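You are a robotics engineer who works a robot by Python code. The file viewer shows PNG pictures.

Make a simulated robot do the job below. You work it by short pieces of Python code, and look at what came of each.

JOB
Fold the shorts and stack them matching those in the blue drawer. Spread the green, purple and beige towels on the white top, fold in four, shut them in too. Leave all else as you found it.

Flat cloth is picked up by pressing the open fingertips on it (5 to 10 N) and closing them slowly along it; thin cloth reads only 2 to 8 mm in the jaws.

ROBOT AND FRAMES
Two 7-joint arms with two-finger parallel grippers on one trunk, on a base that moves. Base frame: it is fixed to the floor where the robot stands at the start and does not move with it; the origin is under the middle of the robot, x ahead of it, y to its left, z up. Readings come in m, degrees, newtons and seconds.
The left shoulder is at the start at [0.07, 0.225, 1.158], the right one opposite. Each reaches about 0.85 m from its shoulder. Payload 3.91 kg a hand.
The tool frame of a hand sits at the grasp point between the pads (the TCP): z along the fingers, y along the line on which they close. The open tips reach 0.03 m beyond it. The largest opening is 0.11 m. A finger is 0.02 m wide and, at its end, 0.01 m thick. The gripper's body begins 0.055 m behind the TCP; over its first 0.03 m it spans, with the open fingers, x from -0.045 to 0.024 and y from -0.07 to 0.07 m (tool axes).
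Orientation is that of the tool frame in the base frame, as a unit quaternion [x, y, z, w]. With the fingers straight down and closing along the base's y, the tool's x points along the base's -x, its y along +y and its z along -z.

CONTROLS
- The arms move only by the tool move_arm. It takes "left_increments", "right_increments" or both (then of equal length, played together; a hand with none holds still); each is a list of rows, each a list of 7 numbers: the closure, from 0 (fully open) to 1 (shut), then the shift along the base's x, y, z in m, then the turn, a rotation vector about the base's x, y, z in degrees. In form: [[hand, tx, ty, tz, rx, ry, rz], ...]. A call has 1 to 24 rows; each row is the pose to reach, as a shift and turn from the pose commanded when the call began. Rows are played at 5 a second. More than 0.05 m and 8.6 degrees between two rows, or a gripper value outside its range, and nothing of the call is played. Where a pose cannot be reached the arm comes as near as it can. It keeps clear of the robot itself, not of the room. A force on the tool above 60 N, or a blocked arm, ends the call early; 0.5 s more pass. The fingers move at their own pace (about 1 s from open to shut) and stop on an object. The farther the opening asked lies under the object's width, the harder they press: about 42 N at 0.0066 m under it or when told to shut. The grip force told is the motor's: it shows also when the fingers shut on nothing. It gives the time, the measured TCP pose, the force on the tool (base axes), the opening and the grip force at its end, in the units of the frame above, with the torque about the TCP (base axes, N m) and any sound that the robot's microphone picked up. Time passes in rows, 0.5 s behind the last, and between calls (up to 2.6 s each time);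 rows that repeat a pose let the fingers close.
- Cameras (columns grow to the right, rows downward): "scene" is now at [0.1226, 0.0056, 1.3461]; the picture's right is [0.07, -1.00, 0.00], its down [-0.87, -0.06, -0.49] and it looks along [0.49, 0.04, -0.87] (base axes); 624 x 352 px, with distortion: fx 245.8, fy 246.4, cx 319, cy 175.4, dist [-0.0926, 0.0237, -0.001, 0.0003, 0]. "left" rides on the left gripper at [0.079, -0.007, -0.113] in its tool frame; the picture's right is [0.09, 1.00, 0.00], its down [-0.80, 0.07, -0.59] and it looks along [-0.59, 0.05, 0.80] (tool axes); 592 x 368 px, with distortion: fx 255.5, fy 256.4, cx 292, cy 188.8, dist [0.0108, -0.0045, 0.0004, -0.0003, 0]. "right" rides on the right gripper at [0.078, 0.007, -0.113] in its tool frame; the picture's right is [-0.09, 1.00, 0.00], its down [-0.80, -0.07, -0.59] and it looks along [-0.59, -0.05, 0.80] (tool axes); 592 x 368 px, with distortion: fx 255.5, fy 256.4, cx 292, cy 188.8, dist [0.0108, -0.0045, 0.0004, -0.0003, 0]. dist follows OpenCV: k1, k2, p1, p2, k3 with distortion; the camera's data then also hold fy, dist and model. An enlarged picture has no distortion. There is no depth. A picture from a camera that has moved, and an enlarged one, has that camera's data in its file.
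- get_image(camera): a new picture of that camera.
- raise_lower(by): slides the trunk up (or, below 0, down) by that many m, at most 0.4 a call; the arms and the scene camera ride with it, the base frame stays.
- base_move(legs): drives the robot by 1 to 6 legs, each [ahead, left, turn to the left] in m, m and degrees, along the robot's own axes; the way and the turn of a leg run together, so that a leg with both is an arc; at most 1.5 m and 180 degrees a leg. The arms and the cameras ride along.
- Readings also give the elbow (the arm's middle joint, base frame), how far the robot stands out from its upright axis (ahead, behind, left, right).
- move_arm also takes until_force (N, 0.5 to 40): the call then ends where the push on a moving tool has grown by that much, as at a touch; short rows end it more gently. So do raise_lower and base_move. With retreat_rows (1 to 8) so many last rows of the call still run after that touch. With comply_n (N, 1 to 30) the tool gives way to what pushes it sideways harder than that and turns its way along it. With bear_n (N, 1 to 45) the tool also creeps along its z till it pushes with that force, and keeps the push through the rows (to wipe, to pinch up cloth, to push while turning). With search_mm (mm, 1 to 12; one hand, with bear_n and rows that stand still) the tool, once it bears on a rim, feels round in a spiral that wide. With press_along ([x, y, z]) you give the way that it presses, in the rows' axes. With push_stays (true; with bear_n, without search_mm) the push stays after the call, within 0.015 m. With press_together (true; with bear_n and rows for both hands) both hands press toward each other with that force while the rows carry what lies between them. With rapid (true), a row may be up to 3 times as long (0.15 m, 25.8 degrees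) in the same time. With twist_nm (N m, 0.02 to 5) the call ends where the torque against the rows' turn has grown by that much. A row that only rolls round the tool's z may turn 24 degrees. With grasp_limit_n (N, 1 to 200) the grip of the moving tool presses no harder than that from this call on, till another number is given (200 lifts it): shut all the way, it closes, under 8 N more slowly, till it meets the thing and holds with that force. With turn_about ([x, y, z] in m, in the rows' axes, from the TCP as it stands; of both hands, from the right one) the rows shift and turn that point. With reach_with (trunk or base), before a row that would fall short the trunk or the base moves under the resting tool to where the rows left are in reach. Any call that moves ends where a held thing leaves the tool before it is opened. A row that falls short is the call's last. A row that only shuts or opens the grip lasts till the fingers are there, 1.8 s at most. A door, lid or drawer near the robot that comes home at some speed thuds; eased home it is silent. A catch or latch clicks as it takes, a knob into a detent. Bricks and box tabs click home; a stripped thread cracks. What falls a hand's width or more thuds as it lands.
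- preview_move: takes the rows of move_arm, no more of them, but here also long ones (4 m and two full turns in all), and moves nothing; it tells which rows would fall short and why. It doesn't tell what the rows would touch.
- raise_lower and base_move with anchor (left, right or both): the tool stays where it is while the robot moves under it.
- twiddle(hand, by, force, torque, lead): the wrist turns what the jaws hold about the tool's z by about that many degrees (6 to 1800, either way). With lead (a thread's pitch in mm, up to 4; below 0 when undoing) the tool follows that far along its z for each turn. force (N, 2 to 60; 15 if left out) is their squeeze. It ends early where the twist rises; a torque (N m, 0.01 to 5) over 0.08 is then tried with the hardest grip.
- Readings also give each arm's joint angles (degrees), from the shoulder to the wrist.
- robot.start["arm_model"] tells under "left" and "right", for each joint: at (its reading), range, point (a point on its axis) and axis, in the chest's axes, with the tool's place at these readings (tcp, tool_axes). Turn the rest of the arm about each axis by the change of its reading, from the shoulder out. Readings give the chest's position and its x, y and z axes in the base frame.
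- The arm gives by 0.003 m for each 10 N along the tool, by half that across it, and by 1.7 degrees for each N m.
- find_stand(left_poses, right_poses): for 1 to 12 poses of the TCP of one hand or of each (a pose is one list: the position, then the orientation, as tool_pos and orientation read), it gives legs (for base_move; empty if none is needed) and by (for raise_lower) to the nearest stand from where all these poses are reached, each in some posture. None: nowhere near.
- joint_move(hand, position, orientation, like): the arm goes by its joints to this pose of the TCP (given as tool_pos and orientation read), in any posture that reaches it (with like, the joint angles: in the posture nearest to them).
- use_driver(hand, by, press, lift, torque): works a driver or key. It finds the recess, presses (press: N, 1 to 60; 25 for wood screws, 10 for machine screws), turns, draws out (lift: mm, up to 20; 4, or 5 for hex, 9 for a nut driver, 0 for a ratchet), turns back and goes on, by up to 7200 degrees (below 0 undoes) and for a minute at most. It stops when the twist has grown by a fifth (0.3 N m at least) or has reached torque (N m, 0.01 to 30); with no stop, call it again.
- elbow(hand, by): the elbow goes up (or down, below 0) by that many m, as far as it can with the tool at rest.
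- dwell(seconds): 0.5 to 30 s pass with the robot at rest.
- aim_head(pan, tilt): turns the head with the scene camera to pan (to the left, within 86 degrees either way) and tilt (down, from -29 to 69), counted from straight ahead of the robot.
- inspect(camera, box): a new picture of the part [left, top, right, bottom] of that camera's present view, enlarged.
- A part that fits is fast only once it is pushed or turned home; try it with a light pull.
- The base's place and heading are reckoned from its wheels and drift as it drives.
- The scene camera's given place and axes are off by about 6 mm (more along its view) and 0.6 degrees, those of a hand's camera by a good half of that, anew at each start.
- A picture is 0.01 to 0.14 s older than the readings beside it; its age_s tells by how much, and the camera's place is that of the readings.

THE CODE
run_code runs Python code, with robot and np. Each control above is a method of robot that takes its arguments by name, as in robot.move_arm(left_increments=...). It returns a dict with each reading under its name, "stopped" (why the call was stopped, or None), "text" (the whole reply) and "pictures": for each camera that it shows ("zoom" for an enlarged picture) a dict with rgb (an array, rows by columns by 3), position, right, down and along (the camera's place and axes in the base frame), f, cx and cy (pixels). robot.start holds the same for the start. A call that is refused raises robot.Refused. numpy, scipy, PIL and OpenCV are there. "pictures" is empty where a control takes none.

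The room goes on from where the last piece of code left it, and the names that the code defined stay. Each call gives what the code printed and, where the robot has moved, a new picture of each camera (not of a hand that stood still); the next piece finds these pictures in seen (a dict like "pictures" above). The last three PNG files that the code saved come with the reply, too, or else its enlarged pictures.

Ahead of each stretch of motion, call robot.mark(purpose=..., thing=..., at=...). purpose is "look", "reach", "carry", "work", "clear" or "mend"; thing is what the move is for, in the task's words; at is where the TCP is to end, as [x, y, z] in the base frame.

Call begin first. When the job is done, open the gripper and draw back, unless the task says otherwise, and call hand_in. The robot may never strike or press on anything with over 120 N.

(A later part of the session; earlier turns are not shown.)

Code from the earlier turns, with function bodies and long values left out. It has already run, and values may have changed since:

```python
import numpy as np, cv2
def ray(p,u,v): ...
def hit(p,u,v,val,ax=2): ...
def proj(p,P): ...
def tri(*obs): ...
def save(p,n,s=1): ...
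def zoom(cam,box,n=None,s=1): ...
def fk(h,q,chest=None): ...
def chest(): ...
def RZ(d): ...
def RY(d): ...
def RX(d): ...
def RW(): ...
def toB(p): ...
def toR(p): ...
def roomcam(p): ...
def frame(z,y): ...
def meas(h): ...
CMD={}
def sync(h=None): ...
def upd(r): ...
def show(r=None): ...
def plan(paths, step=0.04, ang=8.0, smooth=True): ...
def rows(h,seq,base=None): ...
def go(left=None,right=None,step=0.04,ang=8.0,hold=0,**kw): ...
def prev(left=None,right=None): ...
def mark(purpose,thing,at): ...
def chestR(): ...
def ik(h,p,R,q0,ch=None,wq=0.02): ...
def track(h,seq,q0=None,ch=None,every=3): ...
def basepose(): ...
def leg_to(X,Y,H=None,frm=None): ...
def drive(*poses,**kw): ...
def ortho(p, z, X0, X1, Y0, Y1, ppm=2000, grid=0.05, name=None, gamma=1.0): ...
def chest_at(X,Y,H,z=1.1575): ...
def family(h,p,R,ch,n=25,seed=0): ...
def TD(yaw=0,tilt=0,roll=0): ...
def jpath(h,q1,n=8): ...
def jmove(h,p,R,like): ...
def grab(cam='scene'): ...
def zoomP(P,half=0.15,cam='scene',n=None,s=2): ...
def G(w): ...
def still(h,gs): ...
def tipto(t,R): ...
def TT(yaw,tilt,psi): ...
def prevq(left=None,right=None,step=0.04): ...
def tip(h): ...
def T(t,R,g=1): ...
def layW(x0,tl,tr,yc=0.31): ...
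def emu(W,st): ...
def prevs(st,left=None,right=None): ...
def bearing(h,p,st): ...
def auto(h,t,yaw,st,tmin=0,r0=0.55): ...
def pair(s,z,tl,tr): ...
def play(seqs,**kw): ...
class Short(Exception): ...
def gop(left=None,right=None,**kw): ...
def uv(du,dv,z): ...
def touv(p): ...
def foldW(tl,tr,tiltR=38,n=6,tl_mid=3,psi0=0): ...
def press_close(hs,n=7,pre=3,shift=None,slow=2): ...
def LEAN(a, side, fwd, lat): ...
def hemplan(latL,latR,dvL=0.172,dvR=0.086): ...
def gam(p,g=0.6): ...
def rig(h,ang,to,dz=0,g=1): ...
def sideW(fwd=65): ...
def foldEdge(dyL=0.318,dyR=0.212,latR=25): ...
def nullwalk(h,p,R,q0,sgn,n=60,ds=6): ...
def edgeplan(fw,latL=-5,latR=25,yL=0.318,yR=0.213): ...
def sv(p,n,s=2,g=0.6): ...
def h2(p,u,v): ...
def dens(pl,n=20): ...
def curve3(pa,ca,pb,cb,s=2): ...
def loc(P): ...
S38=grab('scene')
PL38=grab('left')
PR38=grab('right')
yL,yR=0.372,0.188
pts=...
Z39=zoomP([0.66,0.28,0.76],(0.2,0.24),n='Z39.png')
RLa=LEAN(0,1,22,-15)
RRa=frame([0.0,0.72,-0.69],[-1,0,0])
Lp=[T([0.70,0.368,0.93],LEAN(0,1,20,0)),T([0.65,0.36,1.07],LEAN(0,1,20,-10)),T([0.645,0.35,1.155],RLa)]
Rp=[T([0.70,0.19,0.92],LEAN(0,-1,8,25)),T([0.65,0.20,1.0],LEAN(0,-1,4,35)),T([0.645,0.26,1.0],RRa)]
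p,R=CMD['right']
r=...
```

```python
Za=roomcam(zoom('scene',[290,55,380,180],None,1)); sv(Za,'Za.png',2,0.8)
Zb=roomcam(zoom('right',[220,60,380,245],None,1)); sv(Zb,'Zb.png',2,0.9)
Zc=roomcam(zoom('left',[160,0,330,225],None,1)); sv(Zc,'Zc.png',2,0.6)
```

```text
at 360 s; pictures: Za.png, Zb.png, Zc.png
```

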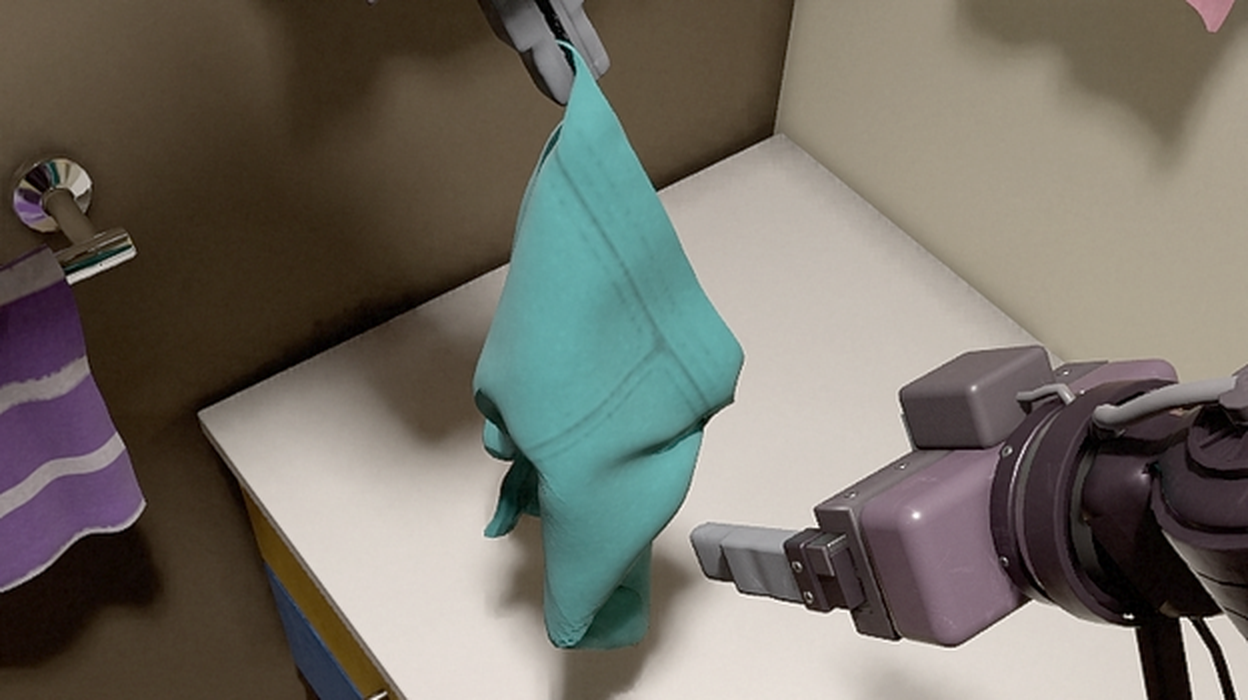

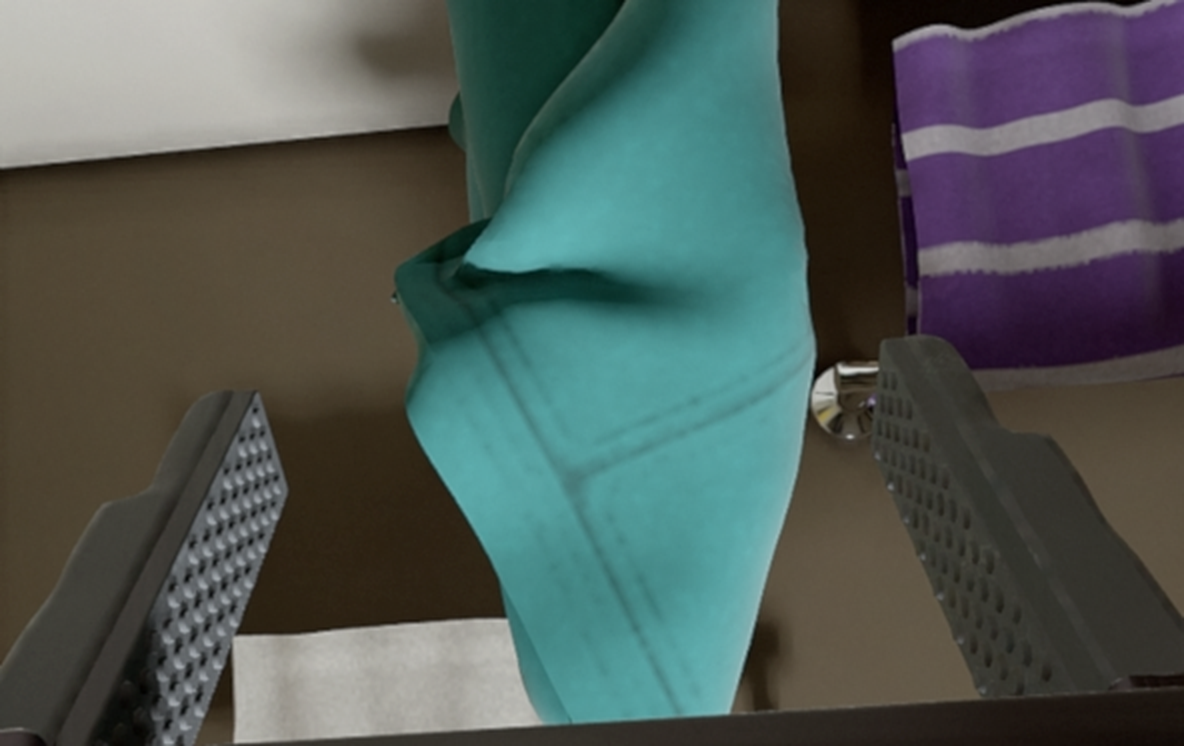

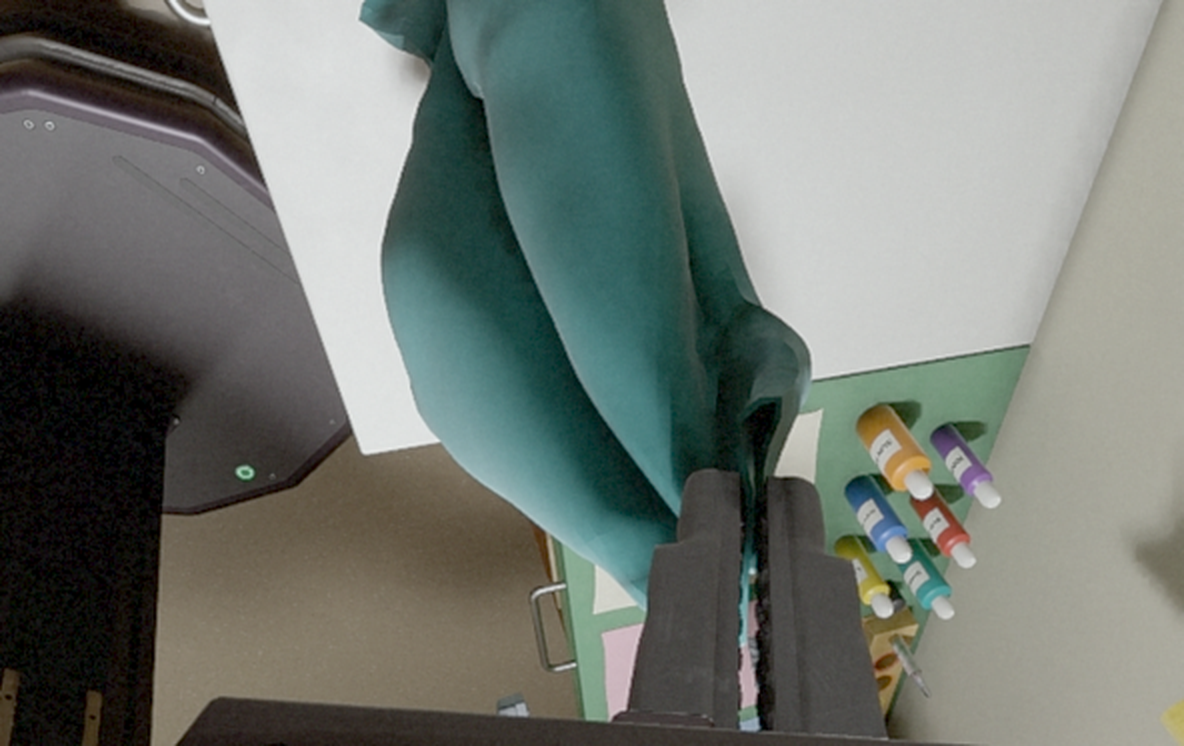

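```python
for a_,b_ in [((745,358),(408,405)),((735,400),(422,345)),((662,345),(575,480)),((535,450),(815,345)),((700,422),(465,265))]:
    print(tri(h2(Za,*a_),h2(Zb,*b_)))
print(tip('left'))
for rot,R_ in ((-75,RZ(-75)@RLa),(-75,RZ(-35)@RLa@RZ(40)),(-75,RLa@RZ(75))):
    print(R_[:,2].round(2),R_[:,0].round(2),prevq(left=[T([0.635,0.34,1.155],R_)]))
```

```text
(array([0.688 , 0.2752, 1.0491]), [7.082692160867574e-06, 7.082692160687128e-06])
(array([0.681 , 0.2683, 1.0352]), [0.00199727806124853, 0.0019972780612486684])
(array([0.6488, 0.2864, 1.069 ]), [0.0001938978687494839, 0.0001938978687493914])
(array([0.5859, 0.2894, 1.0386]), [0.0008678804735218381, 0.0008678804735219256])
(array([0.6728, 0.2813, 1.012 ]), [0.00018647401778449328, 0.00018647401778434434])
[0.645 0.35  1.155]
[-0.16 -0.42 -0.9 ] [ 0.96  0.16 -0.24] left hand would fall short: row 9, 10 (row 9: joint 3 at its end (1 is at the shoulder); short by 0.002 m and 8.0 degrees; another posture of the arm reaches the last pose; with reach_with the robot looks for a place from which the rows are in reach)
[ 0.15 -0.42 -0.9 ] [0.97 0.22 0.06] every row is in reach
[ 0.36 -0.26 -0.9 ] [0.92 0.25 0.3 ] every row is in reach
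at 360 s; pictures: scene
```

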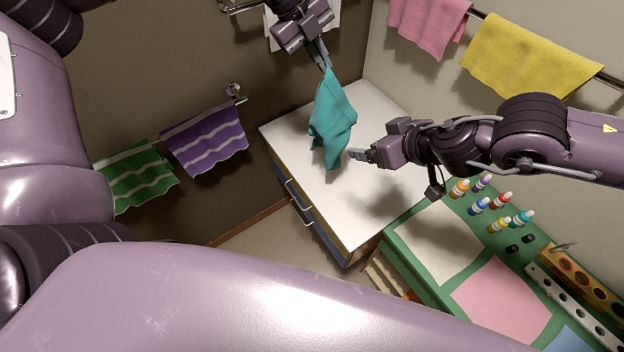

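```python
RLb=RZ(-30)@RLa@RZ(55)
mark('mend','shorts',tipto([0.66,0.365,1.155],RLb))
r=gop(left=[T([0.66,0.365,1.155],RLb)],ang=7,hold=4); show(r)
Za=roomcam(zoom('scene',[280,55,380,180],None,1)); sv(Za,'Za.png',2,0.8)
Zb=roomcam(zoom('right',[220,40,440,245],None,1)); sv(Zb,'Zb.png',2,0.8)
```

```text
> left joints allow a turn about the tool's z of: [110.0, -260.0]
left p [0.656  0.3765 1.183 ] z [ 0.18 -0.4  -0.9 ] y [-0.   -0.91  0.41] F [1.8, 0.6, 0.9] w 0.0033 gf 11.3 q [123.2, 24.3, -130.0, 63.6, -65.6, 61.8, -82.2] el [0.32 0.33 1.43]
right p [0.6467 0.1646 1.0901] z [ 0.    0.72 -0.69] y [-1.  0. -0.] F [0.8, -1.8, 3.5] w 0.0947 gf 0.1 q [102.8, 44.8, -106.5, 126.7, -36.8, -18.9, 113.0] el [ 0.78 -0.28  1.33]
t 363.3 base [ 0.2878 -0.128 ] 38.2 chest z 1.2887 [0.71, 0.26, 0.42, 0.49]
at 364 s; pictures: scene, left, Za.png, Zb.png
```

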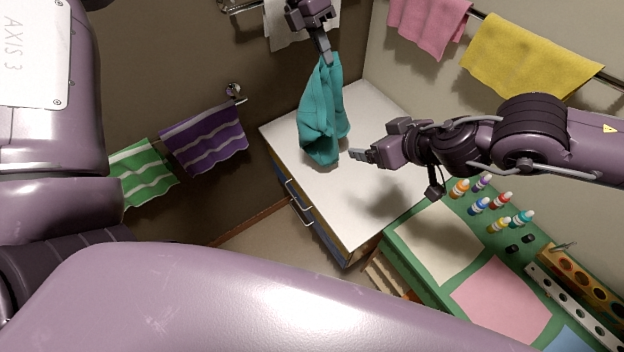

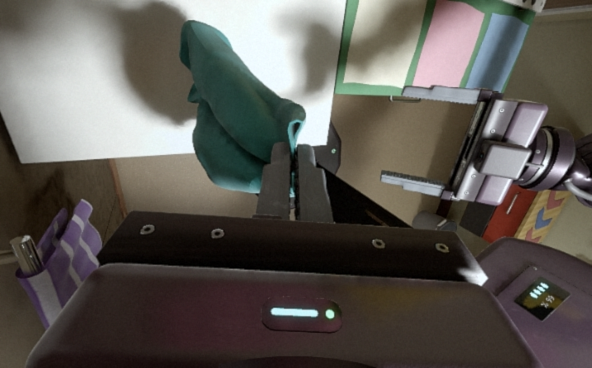

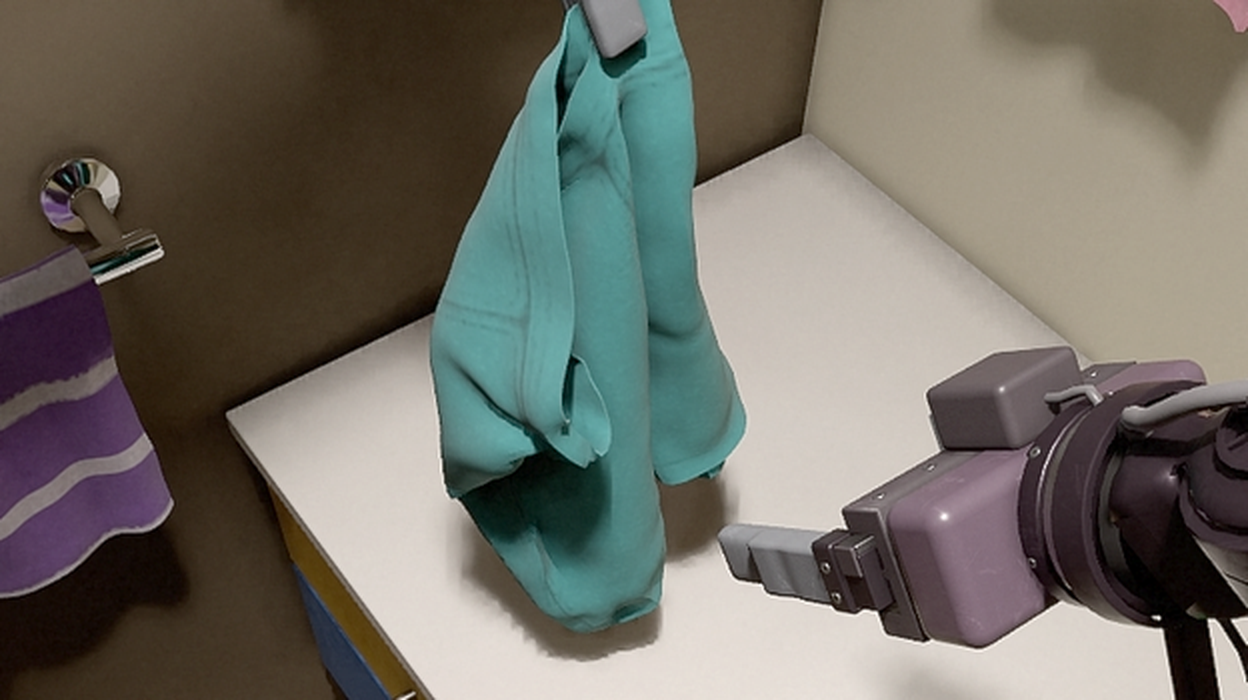

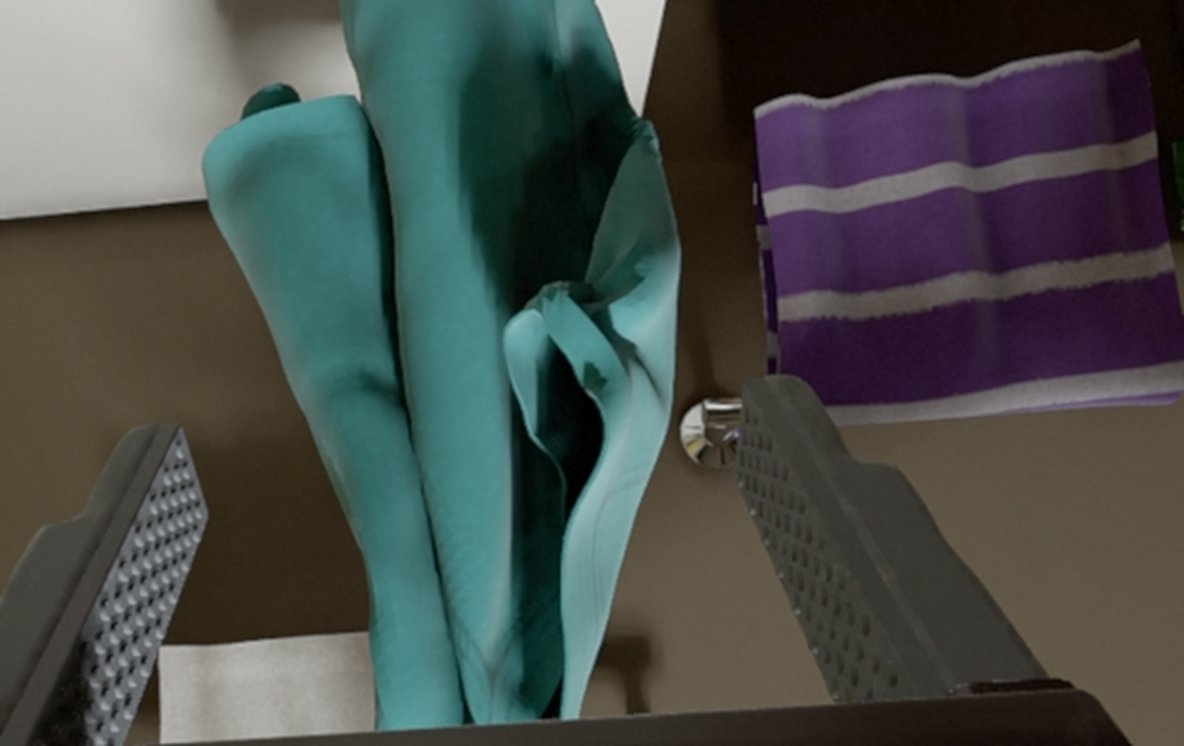

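```python
Zd=roomcam(zoom('scene',[295,105,345,170],None,1)); sv(Zd,'Zd.png',2,0.7)
c0=proj(grab('right'),[tri(h2(Za,585,465),h2(Zb,550,290))[0]]); print(c0,tri(h2(Za,585,465),h2(Zb,550,290)))
Ze=roomcam(zoom('right',[285,95,365,190],None,1)); sv(Ze,'Ze.png',2,0.8)
Zf=roomcam(zoom('right',[280,20,370,125],None,1)); sv(Zf,'Zf.png',2,0.55)
```

```text
[[321.2326 117.2979]] (array([0.6161, 0.3112, 0.9953]), [0.004218684302388852, 0.004218684302388999])
at 367 s; pictures: Zd.png, Ze.png, Zf.png
```

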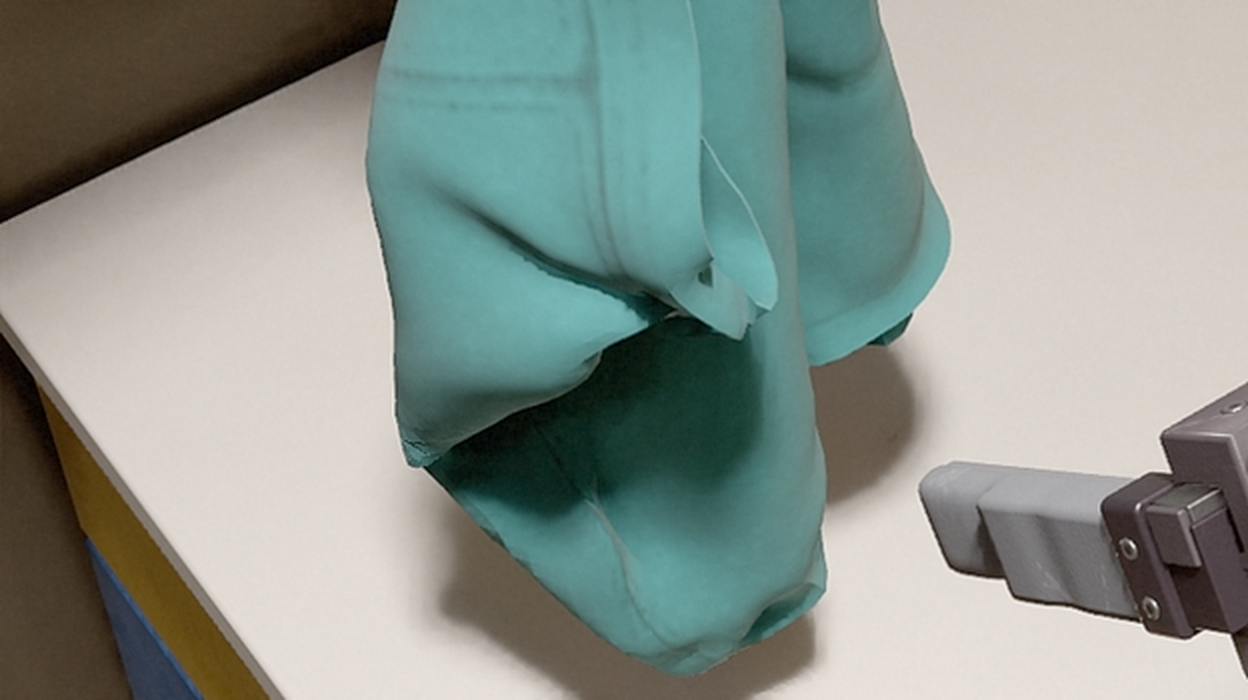

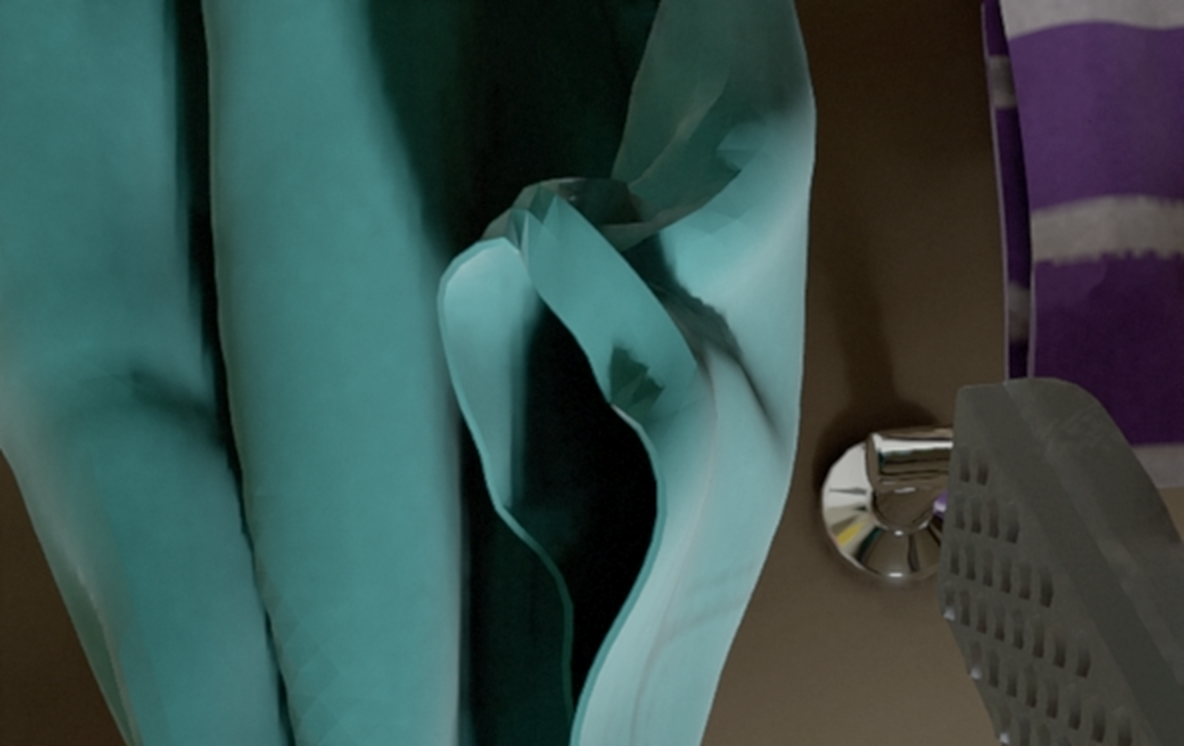

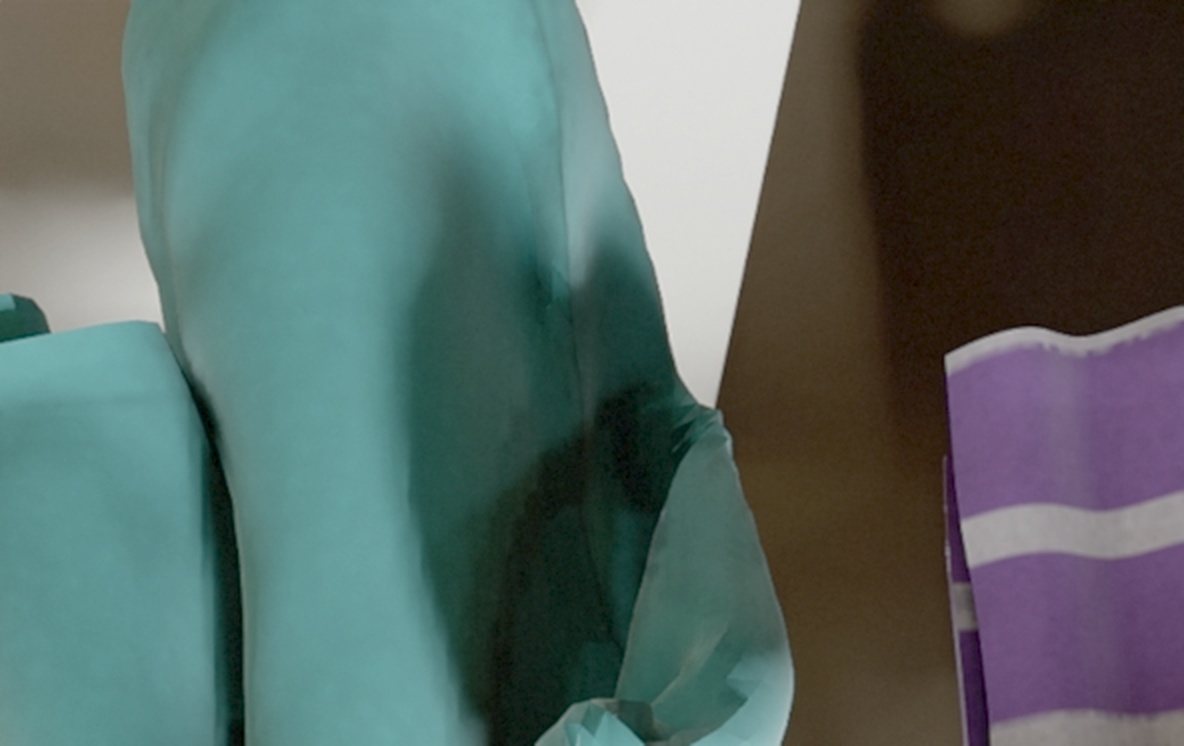

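```python
fe=[(575,745),(590,680),(615,625),(640,580),(660,510),(648,440),(612,400),(580,340),(545,295),(525,260)]
fd_=[(685,-40),(690,0),(697,60),(700,135),(702,215),(712,262),(725,275),(745,295),(758,310)]
be=[(505,238),(470,252),(445,280),(443,330),(465,410),(498,505),(545,560),(570,600)]
bd_=[(750,305),(768,311),(777,290),(765,245),(735,190),(700,135),(680,110)]
for nm,a_,b_ in(('front',fe,fd_),('back',be,bd_)):
    C=curve3(Ze,a_,Zd,b_); L_=0
    for i,(p,e_,j) in enumerate(C):
        if i: L_+=np.linalg.norm(p-C[i-1][0])
        print(nm,a_[i],p.round(3),round(e_,4),dens(b_)[j].round(),round(L_,3))
print(tri(h2(Ze,612,400),h2(Zd,712,262)),tri(h2(Ze,498,505),h2(Zd,702,137)),tri(h2(Ze,665,635),h2(Zd,595,82)),tri(h2(Ze,550,185),h2(Zd,740,338)),sep='\n')
```

```text
front (575, 745) [0.621 0.308 1.079] 0.0001 [697.  71.] 0
front (590, 680) [0.618 0.304 1.071] 0.0 [699. 116.] 0.01
front (615, 625) [0.615 0.298 1.065] 0.0001 [701. 159.] 0.019
front (640, 580) [0.612 0.293 1.06 ] 0.0001 [702. 199.] 0.027
front (660, 510) [0.609 0.286 1.052] 0.0 [709. 248.] 0.038
front (648, 440) [0.611 0.274 1.046] 0.0 [746. 296.] 0.051
front (612, 400) [0.615 0.278 1.039] 0.0 [748. 299.] 0.059
front (580, 340) [0.618 0.28  1.031] 0.0006 [758. 310.] 0.069
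front (545, 295) [0.622 0.285 1.023] 0.0009 [758. 310.] 0.079
front (525, 260) [0.625 0.289 1.017] 0.0016 [758. 310.] 0.086
back (505, 238) [0.627 0.295 1.012] 0.0017 [750. 305.] 0
back (470, 252) [0.631 0.291 1.013] 0.0001 [768. 310.] 0.005
back (445, 280) [0.634 0.293 1.016] 0.0001 [777. 290.] 0.01
back (443, 330) [0.635 0.298 1.022] 0.0001 [769. 258.] 0.018
back (465, 410) [0.633 0.302 1.032] 0.0 [752. 220.] 0.029
back (498, 505) [0.629 0.309 1.044] 0.0 [723. 171.] 0.044
back (545, 560) [0.623 0.302 1.054] 0.0 [721. 168.] 0.057
back (570, 600) [0.62  0.301 1.06 ] 0.0 [714. 157.] 0.064
(array([0.6144, 0.2929, 1.0358]), [0.0014350837596693083, 0.001435083759669294])
(array([0.63  , 0.3202, 1.0427]), [0.0018062688037013591, 0.0018062688037015014])
(array([0.6069, 0.3301, 1.0628]), [0.0027628060785841392, 0.0027628060785841895])
(array([0.6212, 0.2904, 1.0069]), [0.0023482323401550534, 0.0023482323401549376])
at 367 s; pictures: none, as the robot has not moved
```

```python
RK=frame([-0.25,0.89,-0.38],[-0.96,-0.27,0]); K2=np.array([0.631,0.318,1.039])
gk=G(0.028); cK=K2-0.007*RK[:,1]   # centre of the jaws is 7 mm outside the panel
mark('mend','shorts',tipto(cK+0.02*RK[:,2],RK))
r=gop(right=[T(cK-0.055*RK[:,2],RK,gk)],step=0.025,hold=1); show(r)
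Zg=roomcam(zoom('right',[235,90,355,220],None,1)); sv(Zg,'Zg.png',2,0.7)
Zh=roomcam(zoom('scene',[295,95,355,160],None,1)); sv(Zh,'Zh.png',2,0.7)
```

```text
> right joints allow a turn about the tool's z of: [100.0, -270.0]
left p [0.6559 0.3765 1.1831] z [ 0.19 -0.4  -0.9 ] y [-0.   -0.91  0.41] F [0.8, 1.2, 0.7] w 0.0033 gf 11.5 q [123.4, 24.2, -130.1, 63.5, -65.8, 62.0, -82.3] el [0.32 0.33 1.43]
right p [0.6609 0.2426 1.0714] z [-0.25  0.89 -0.38] y [-0.96 -0.27  0.  ] F [0.4, 0.6, 4.6] w 0.0285 gf 0.1 q [87.9, 41.8, -109.6, 108.4, -2.6, -1.3, 81.8] el [ 0.78 -0.26  1.27]
t 368.9 base [ 0.2877 -0.128 ] 38.2 chest z 1.2866 [0.71, 0.26, 0.41, 0.48]
at 369 s; pictures: scene, right, Zg.png, Zh.png
```

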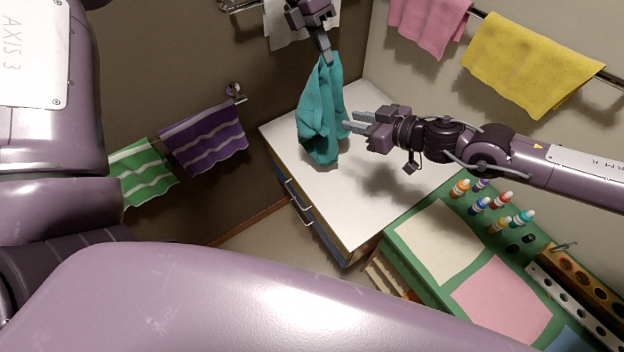

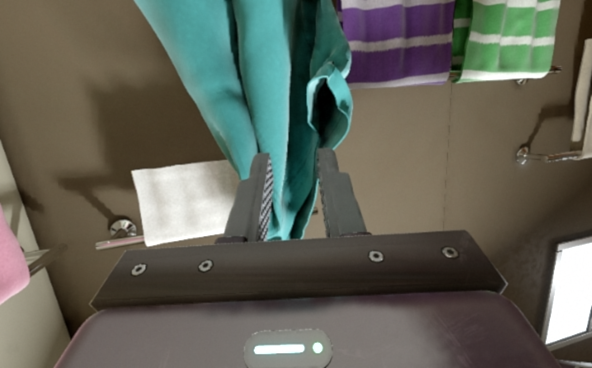

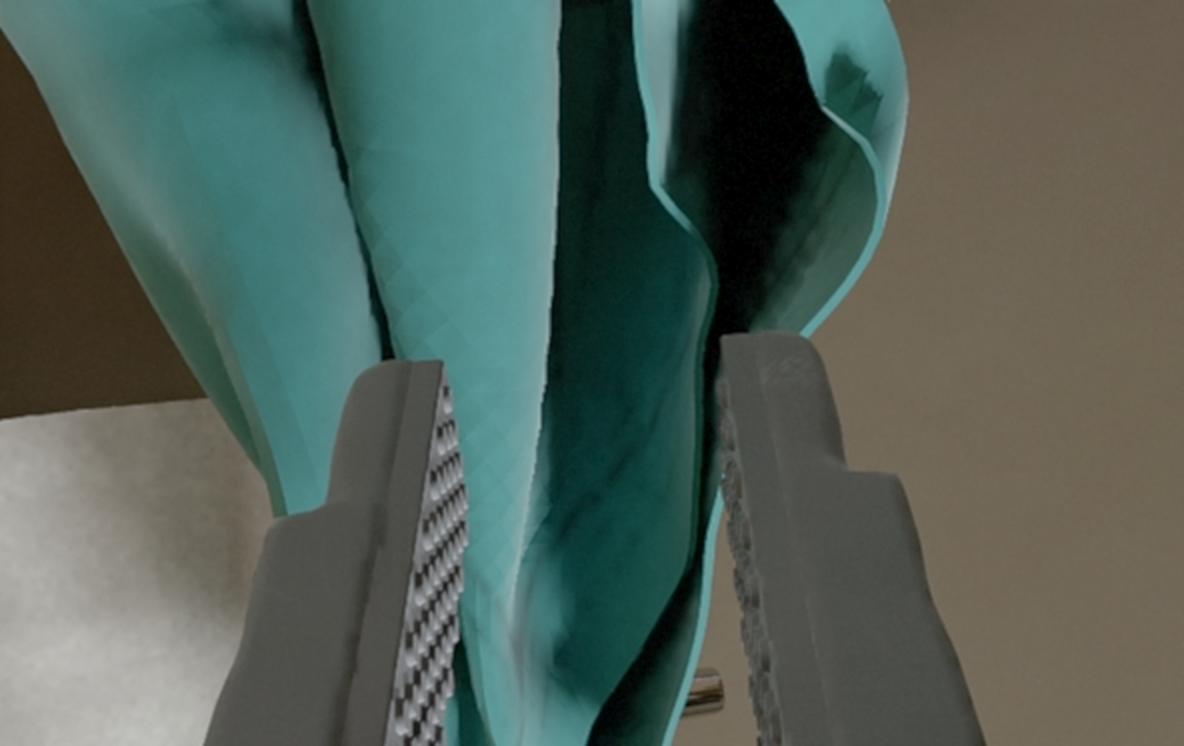

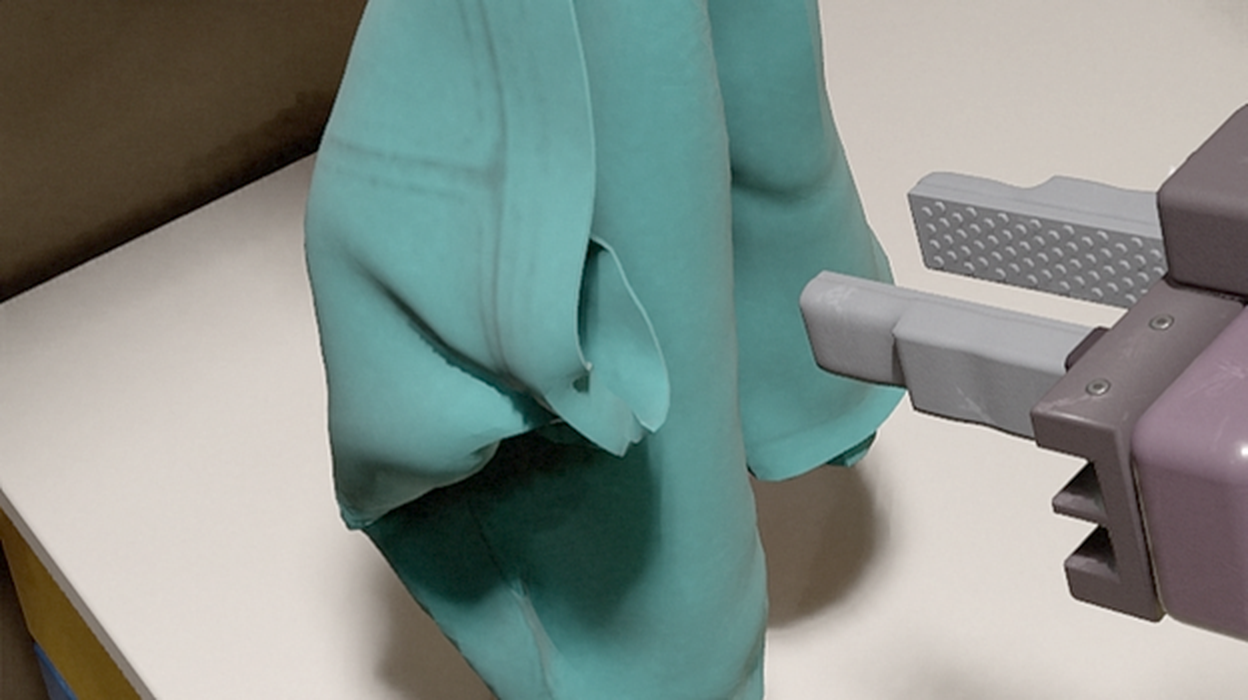

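```python
p,R=meas('right')
for nm,g_,e_,h_ in (('K2',(655,185),(498,505),(605,243)),('kinkF',(822,107),(612,400),(588,365)),('bendB',(715,270),(560,580),None),('frontmax',(885,205),(660,500),None)):
    P1=tri(h2(Zg,*g_),h2(Ze,*e_)); print(nm,P1,(R.T@(P1[0]-p)).round(4))
    if h_: P2=tri(h2(Zg,*g_),h2(Zh,*h_)); print('   ',P2,(R.T@(P2[0]-p)).round(4))
print('tips in scene:',proj(Zh,[p+R@[x_,y_,0.03] for x_,y_ in((-0.01,0.014),(0.01,0.014),(-0.01,-0.014),(0.01,-0.014))])*2)
print('tips in cam:',proj(Zg,[p+R@[x_,y_,0.03] for x_,y_ in((-0.01,0.014),(0.01,0.014),(-0.01,-0.014),(0.01,-0.014))])*2)
```

```text
K2 (array([0.6282, 0.3162, 1.0419]), [0.000772712595643988, 0.0007727125956437884]) [-0.0029  0.0112  0.0851]
    (array([0.6242, 0.3273, 1.0412]), [0.0001254027414916474, 0.00012540274149142034]) [-0.0067  0.012   0.0962]
kinkF (array([0.6128, 0.2924, 1.0343]), [0.0008444955871170674, 0.0008444955871174015]) [0.0112 0.0325 0.0707]
    (array([0.6056, 0.3059, 1.0323]), [0.0010314812587874323, 0.0010314812587874323]) [0.0074 0.0357 0.0853]
bendB (array([0.6204, 0.315 , 1.0541]), [0.000491179792265045, 0.0004911797922649177]) [-0.0146  0.0191  0.0813]
frontmax (array([0.6071, 0.2892, 1.048 ]), [0.002232755078701017, 0.002232755078701503]) [-0.0009  0.0388  0.064 ]
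tips in scene: [[818.3626 283.9343]
 [838.9262 361.4169]
 [897.0128 211.8122]
 [915.3984 289.4264]]
tips in cam: [[699.733  435.1551]
 [692.3627 272.8872]
 [454.7597 453.6701]
 [428.9773 294.3717]]
at 369 s; pictures: none, as the robot has not moved
```

```python
p,R=CMD['right']
W_=[(p+R@[0.003,0.009,0.03],R,G(0.019)),(p+R@[0.003,0.010,0.082],R,G(0.019))]
mark('mend','shorts',W_[-1][0])
r=gop(right=W_,step=[0.02,0.014])
Zg=roomcam(zoom('right',[215,70,375,220],None,1)); sv(Zg,'Zg.png',2,0.7)
r=play({'right':still('right',[0.92,1,1,1])}); show(r)
Zi=roomcam(zoom('right',[215,70,375,220],None,1)); sv(Zi,'Zi.png',2,0.7)
Zh=roomcam(zoom('scene',[295,95,355,160],None,1)); sv(Zh,'Zh.png',2,0.7)
```

```text
> right joints allow a turn about the tool's z of: [150.0, -280.0]
left p [0.6557 0.377  1.1828] z [ 0.19 -0.4  -0.9 ] y [-0.   -0.91  0.41] F [2.4, 1.2, 0.1] w 0.0033 gf 11.7 q [123.1, 24.4, -129.9, 63.8, -65.6, 61.5, -82.1] el [0.32 0.33 1.43]
right p [0.6306 0.3121 1.0378] z [-0.25  0.89 -0.38] y [-0.96 -0.27 -0.  ] F [1.7, 0.6, 4.3] w 0.002 gf 17.7 q [81.8, 26.7, -108.1, 95.3, -0.5, -4.1, 81.3] el [ 0.77 -0.18  1.24]
t 377.4 base [ 0.2878 -0.128 ] 38.2 chest z 1.2894 [0.71, 0.26, 0.42, 0.42]
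at 377 s; pictures: scene, right, Zg.png, Zi.png, Zh.png
```

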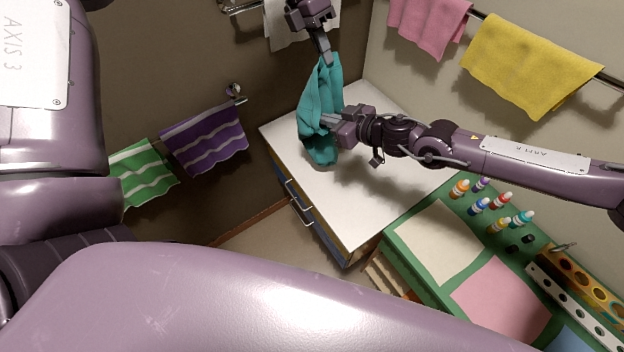

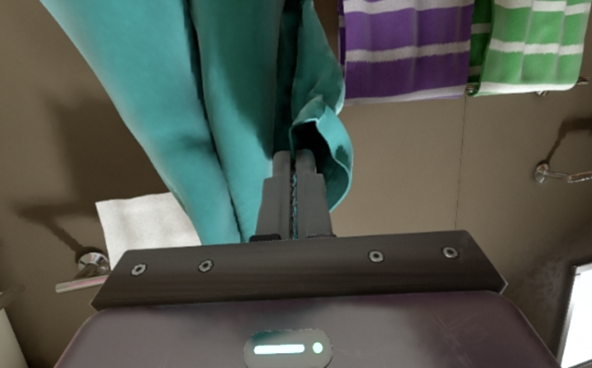

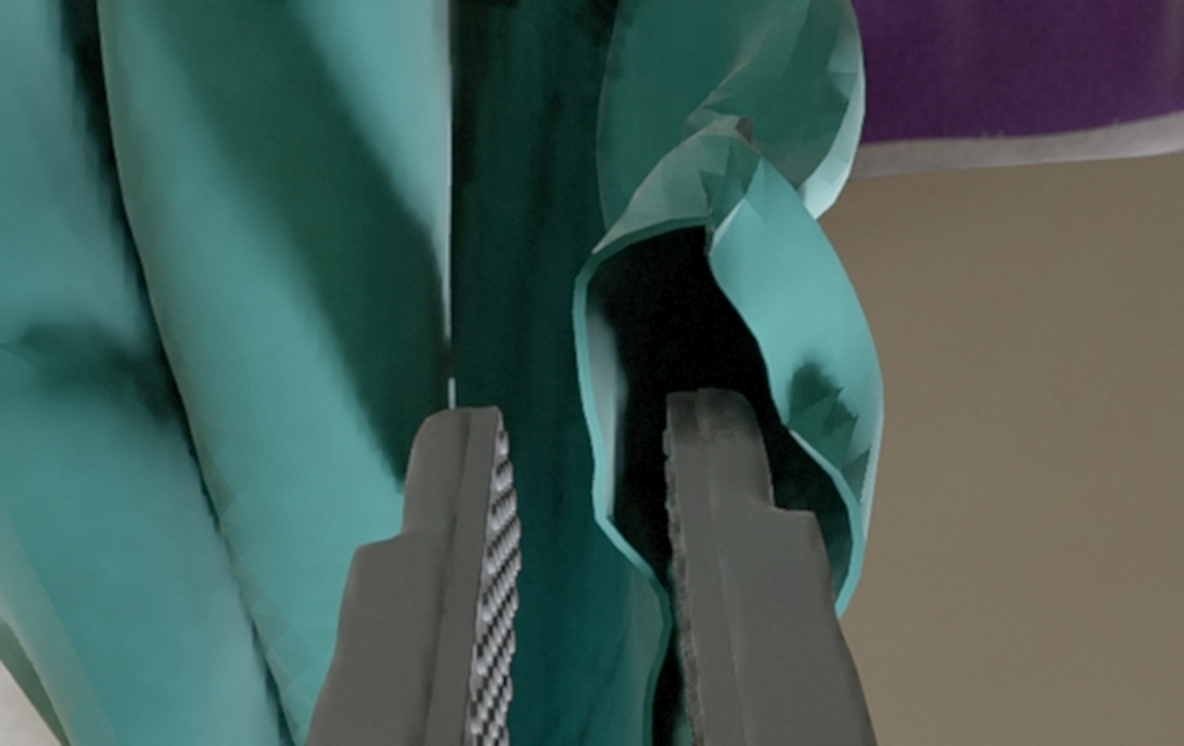

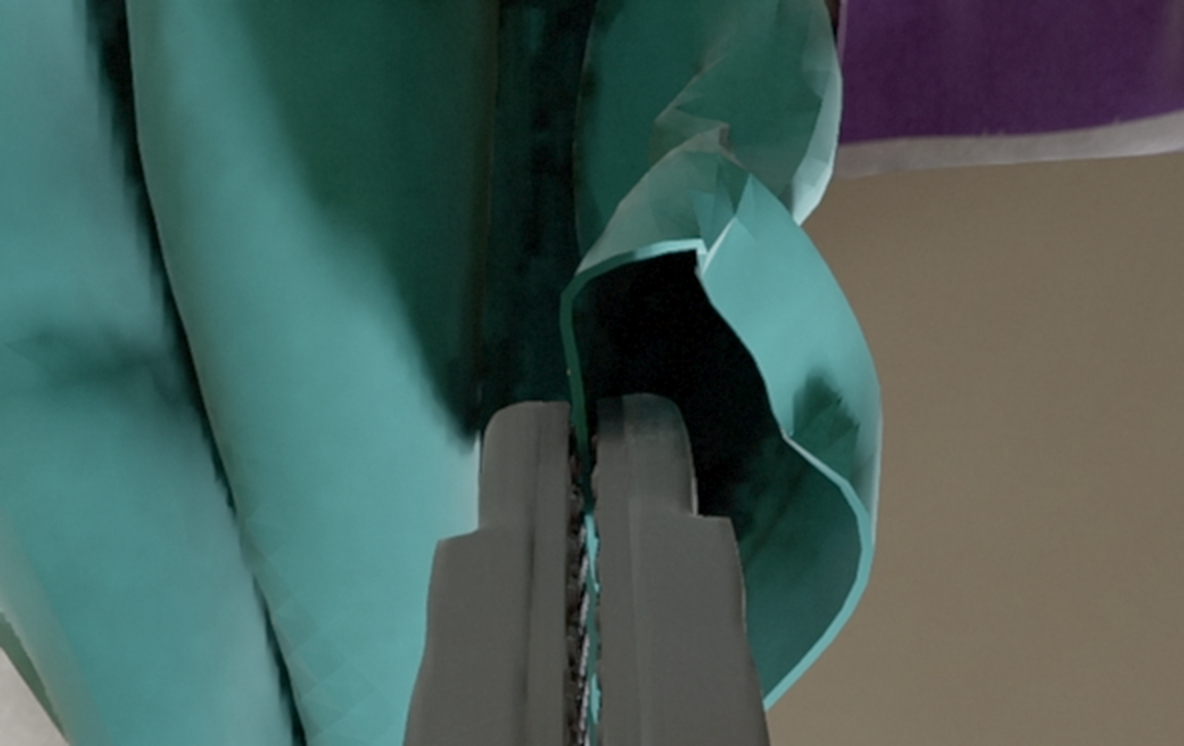

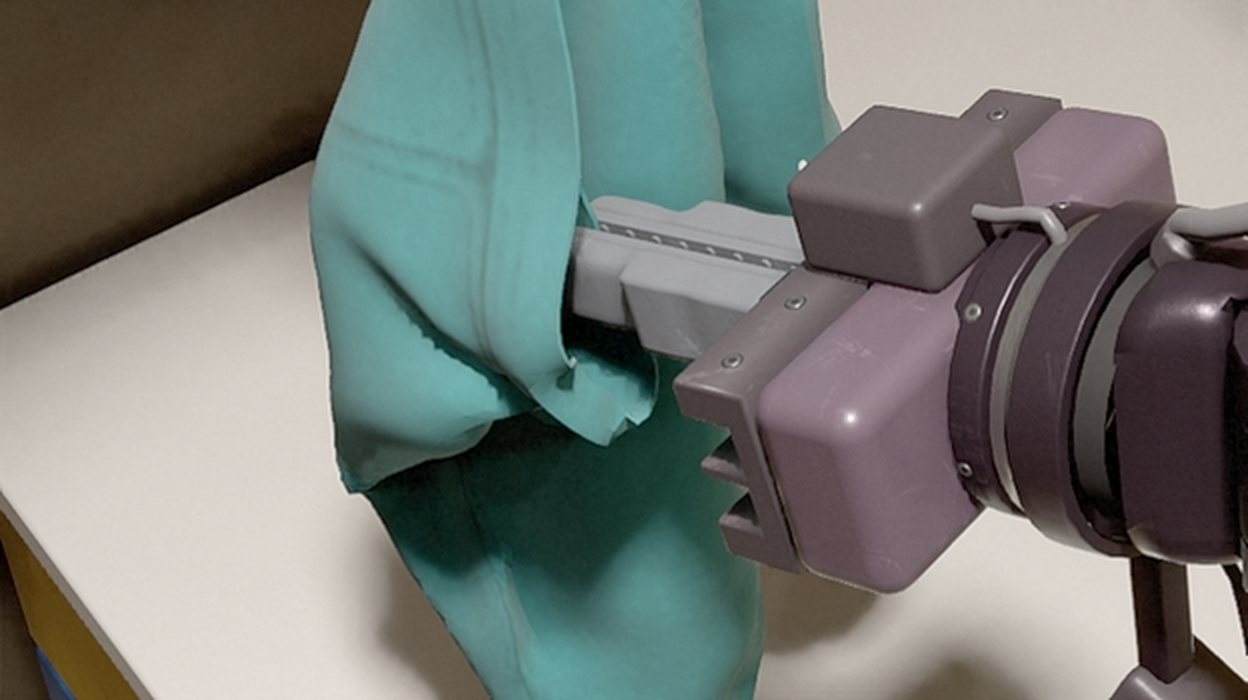

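```python
Rtop=TT(85,8,75); Rlow=frame([0.72,-0.15,-0.68],[0.2,1,0])
Lp=[T([0.64,0.375,1.12],LEAN(-25,1,18,-15)),T([0.60,0.35,1.06],LEAN(25,1,15,-25)),T([0.59,0.245,0.99],Rlow)]
Rp=[T([0.645,0.26,1.06],TT(75,45,90)),T([0.665,0.22,1.12],TT(70,22,80)),T([0.675,0.22,1.165],Rtop)]
print(prevq(Lp,Rp))
for a_,b_ in zip(Lp,Rp): print(np.linalg.norm(a_[0]+0.03*a_[1][:,2]-b_[0]-0.03*b_[1][:,2]).round(3),a_[1][:,2].round(2),a_[1][:,1].round(2))
```

```text
every row is in reach
0.13 [ 0.16 -0.36 -0.92] [ 0.86 -0.4   0.31]
0.157 [ 0.39 -0.28 -0.88] [0.88 0.41 0.26]
0.196 [ 0.72 -0.15 -0.68] [ 0.2   0.98 -0.  ]
at 377 s; pictures: scene
```

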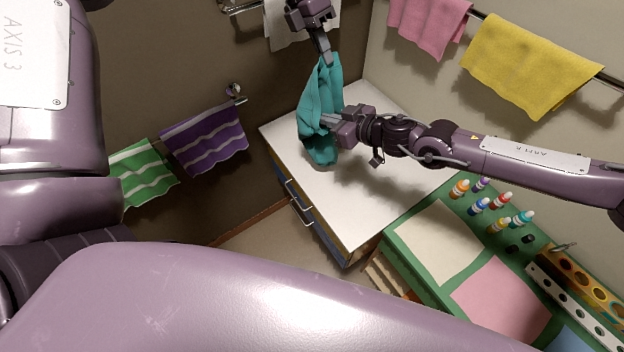

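```python
Lp=[T([0.64,0.375,1.125],LEAN(-25,1,18,-15)),T([0.607,0.338,1.075],LEAN(25,1,15,-25)),T([0.605,0.25,1.038],Rlow)]
mark('mend','shorts',Rp[-1][0])
r=gop(left=Lp,right=Rp,step=0.025,ang=7)
p,R=CMD['left']; go_=G(0.05)
r=play({'left':[(p,R,0.8),(p,R,go_),(p,R,go_)]+[(p-d*R[:,2]+[0,0,-0.3*d],R,go_) for d in (0.02,0.05,0.08,0.10,0.10,0.10)]}); show(r)
Za=roomcam(zoom('scene',[290,70,400,200],None,1)); sv(Za,'Za.png',2,0.8)
PL40=grab('left'); sv(PL40,'PL40.png',2,0.7)
```

```text
> left joints allow a turn about the tool's z of: [260.0, -80.0]
left p [0.513  0.2683 1.0963] z [ 0.72 -0.15 -0.68] y [ 0.2   0.98 -0.  ] F [2.8, 2.3, 0.0] w 0.0502 gf 0.0 q [90.0, 89.0, -93.0, 139.1, -40.7, -1.7, 88.2] el [0.04 0.34 1.29]
right p [0.6753 0.2155 1.1943] z [ 0.04  0.13 -0.99] y [-1.    0.09 -0.02] F [1.5, 0.1, 0.3] w 0.002 gf 17.2 q [128.3, 6.1, -111.7, 82.4, -71.1, 34.7, 121.2] el [ 0.68 -0.12  1.47]
t 386.8 base [ 0.2878 -0.128 ] 38.2 chest z 1.2893 [0.57, 0.26, 0.59, 0.31]
at 387 s; pictures: scene, right, left, Za.png, PL40.png
```

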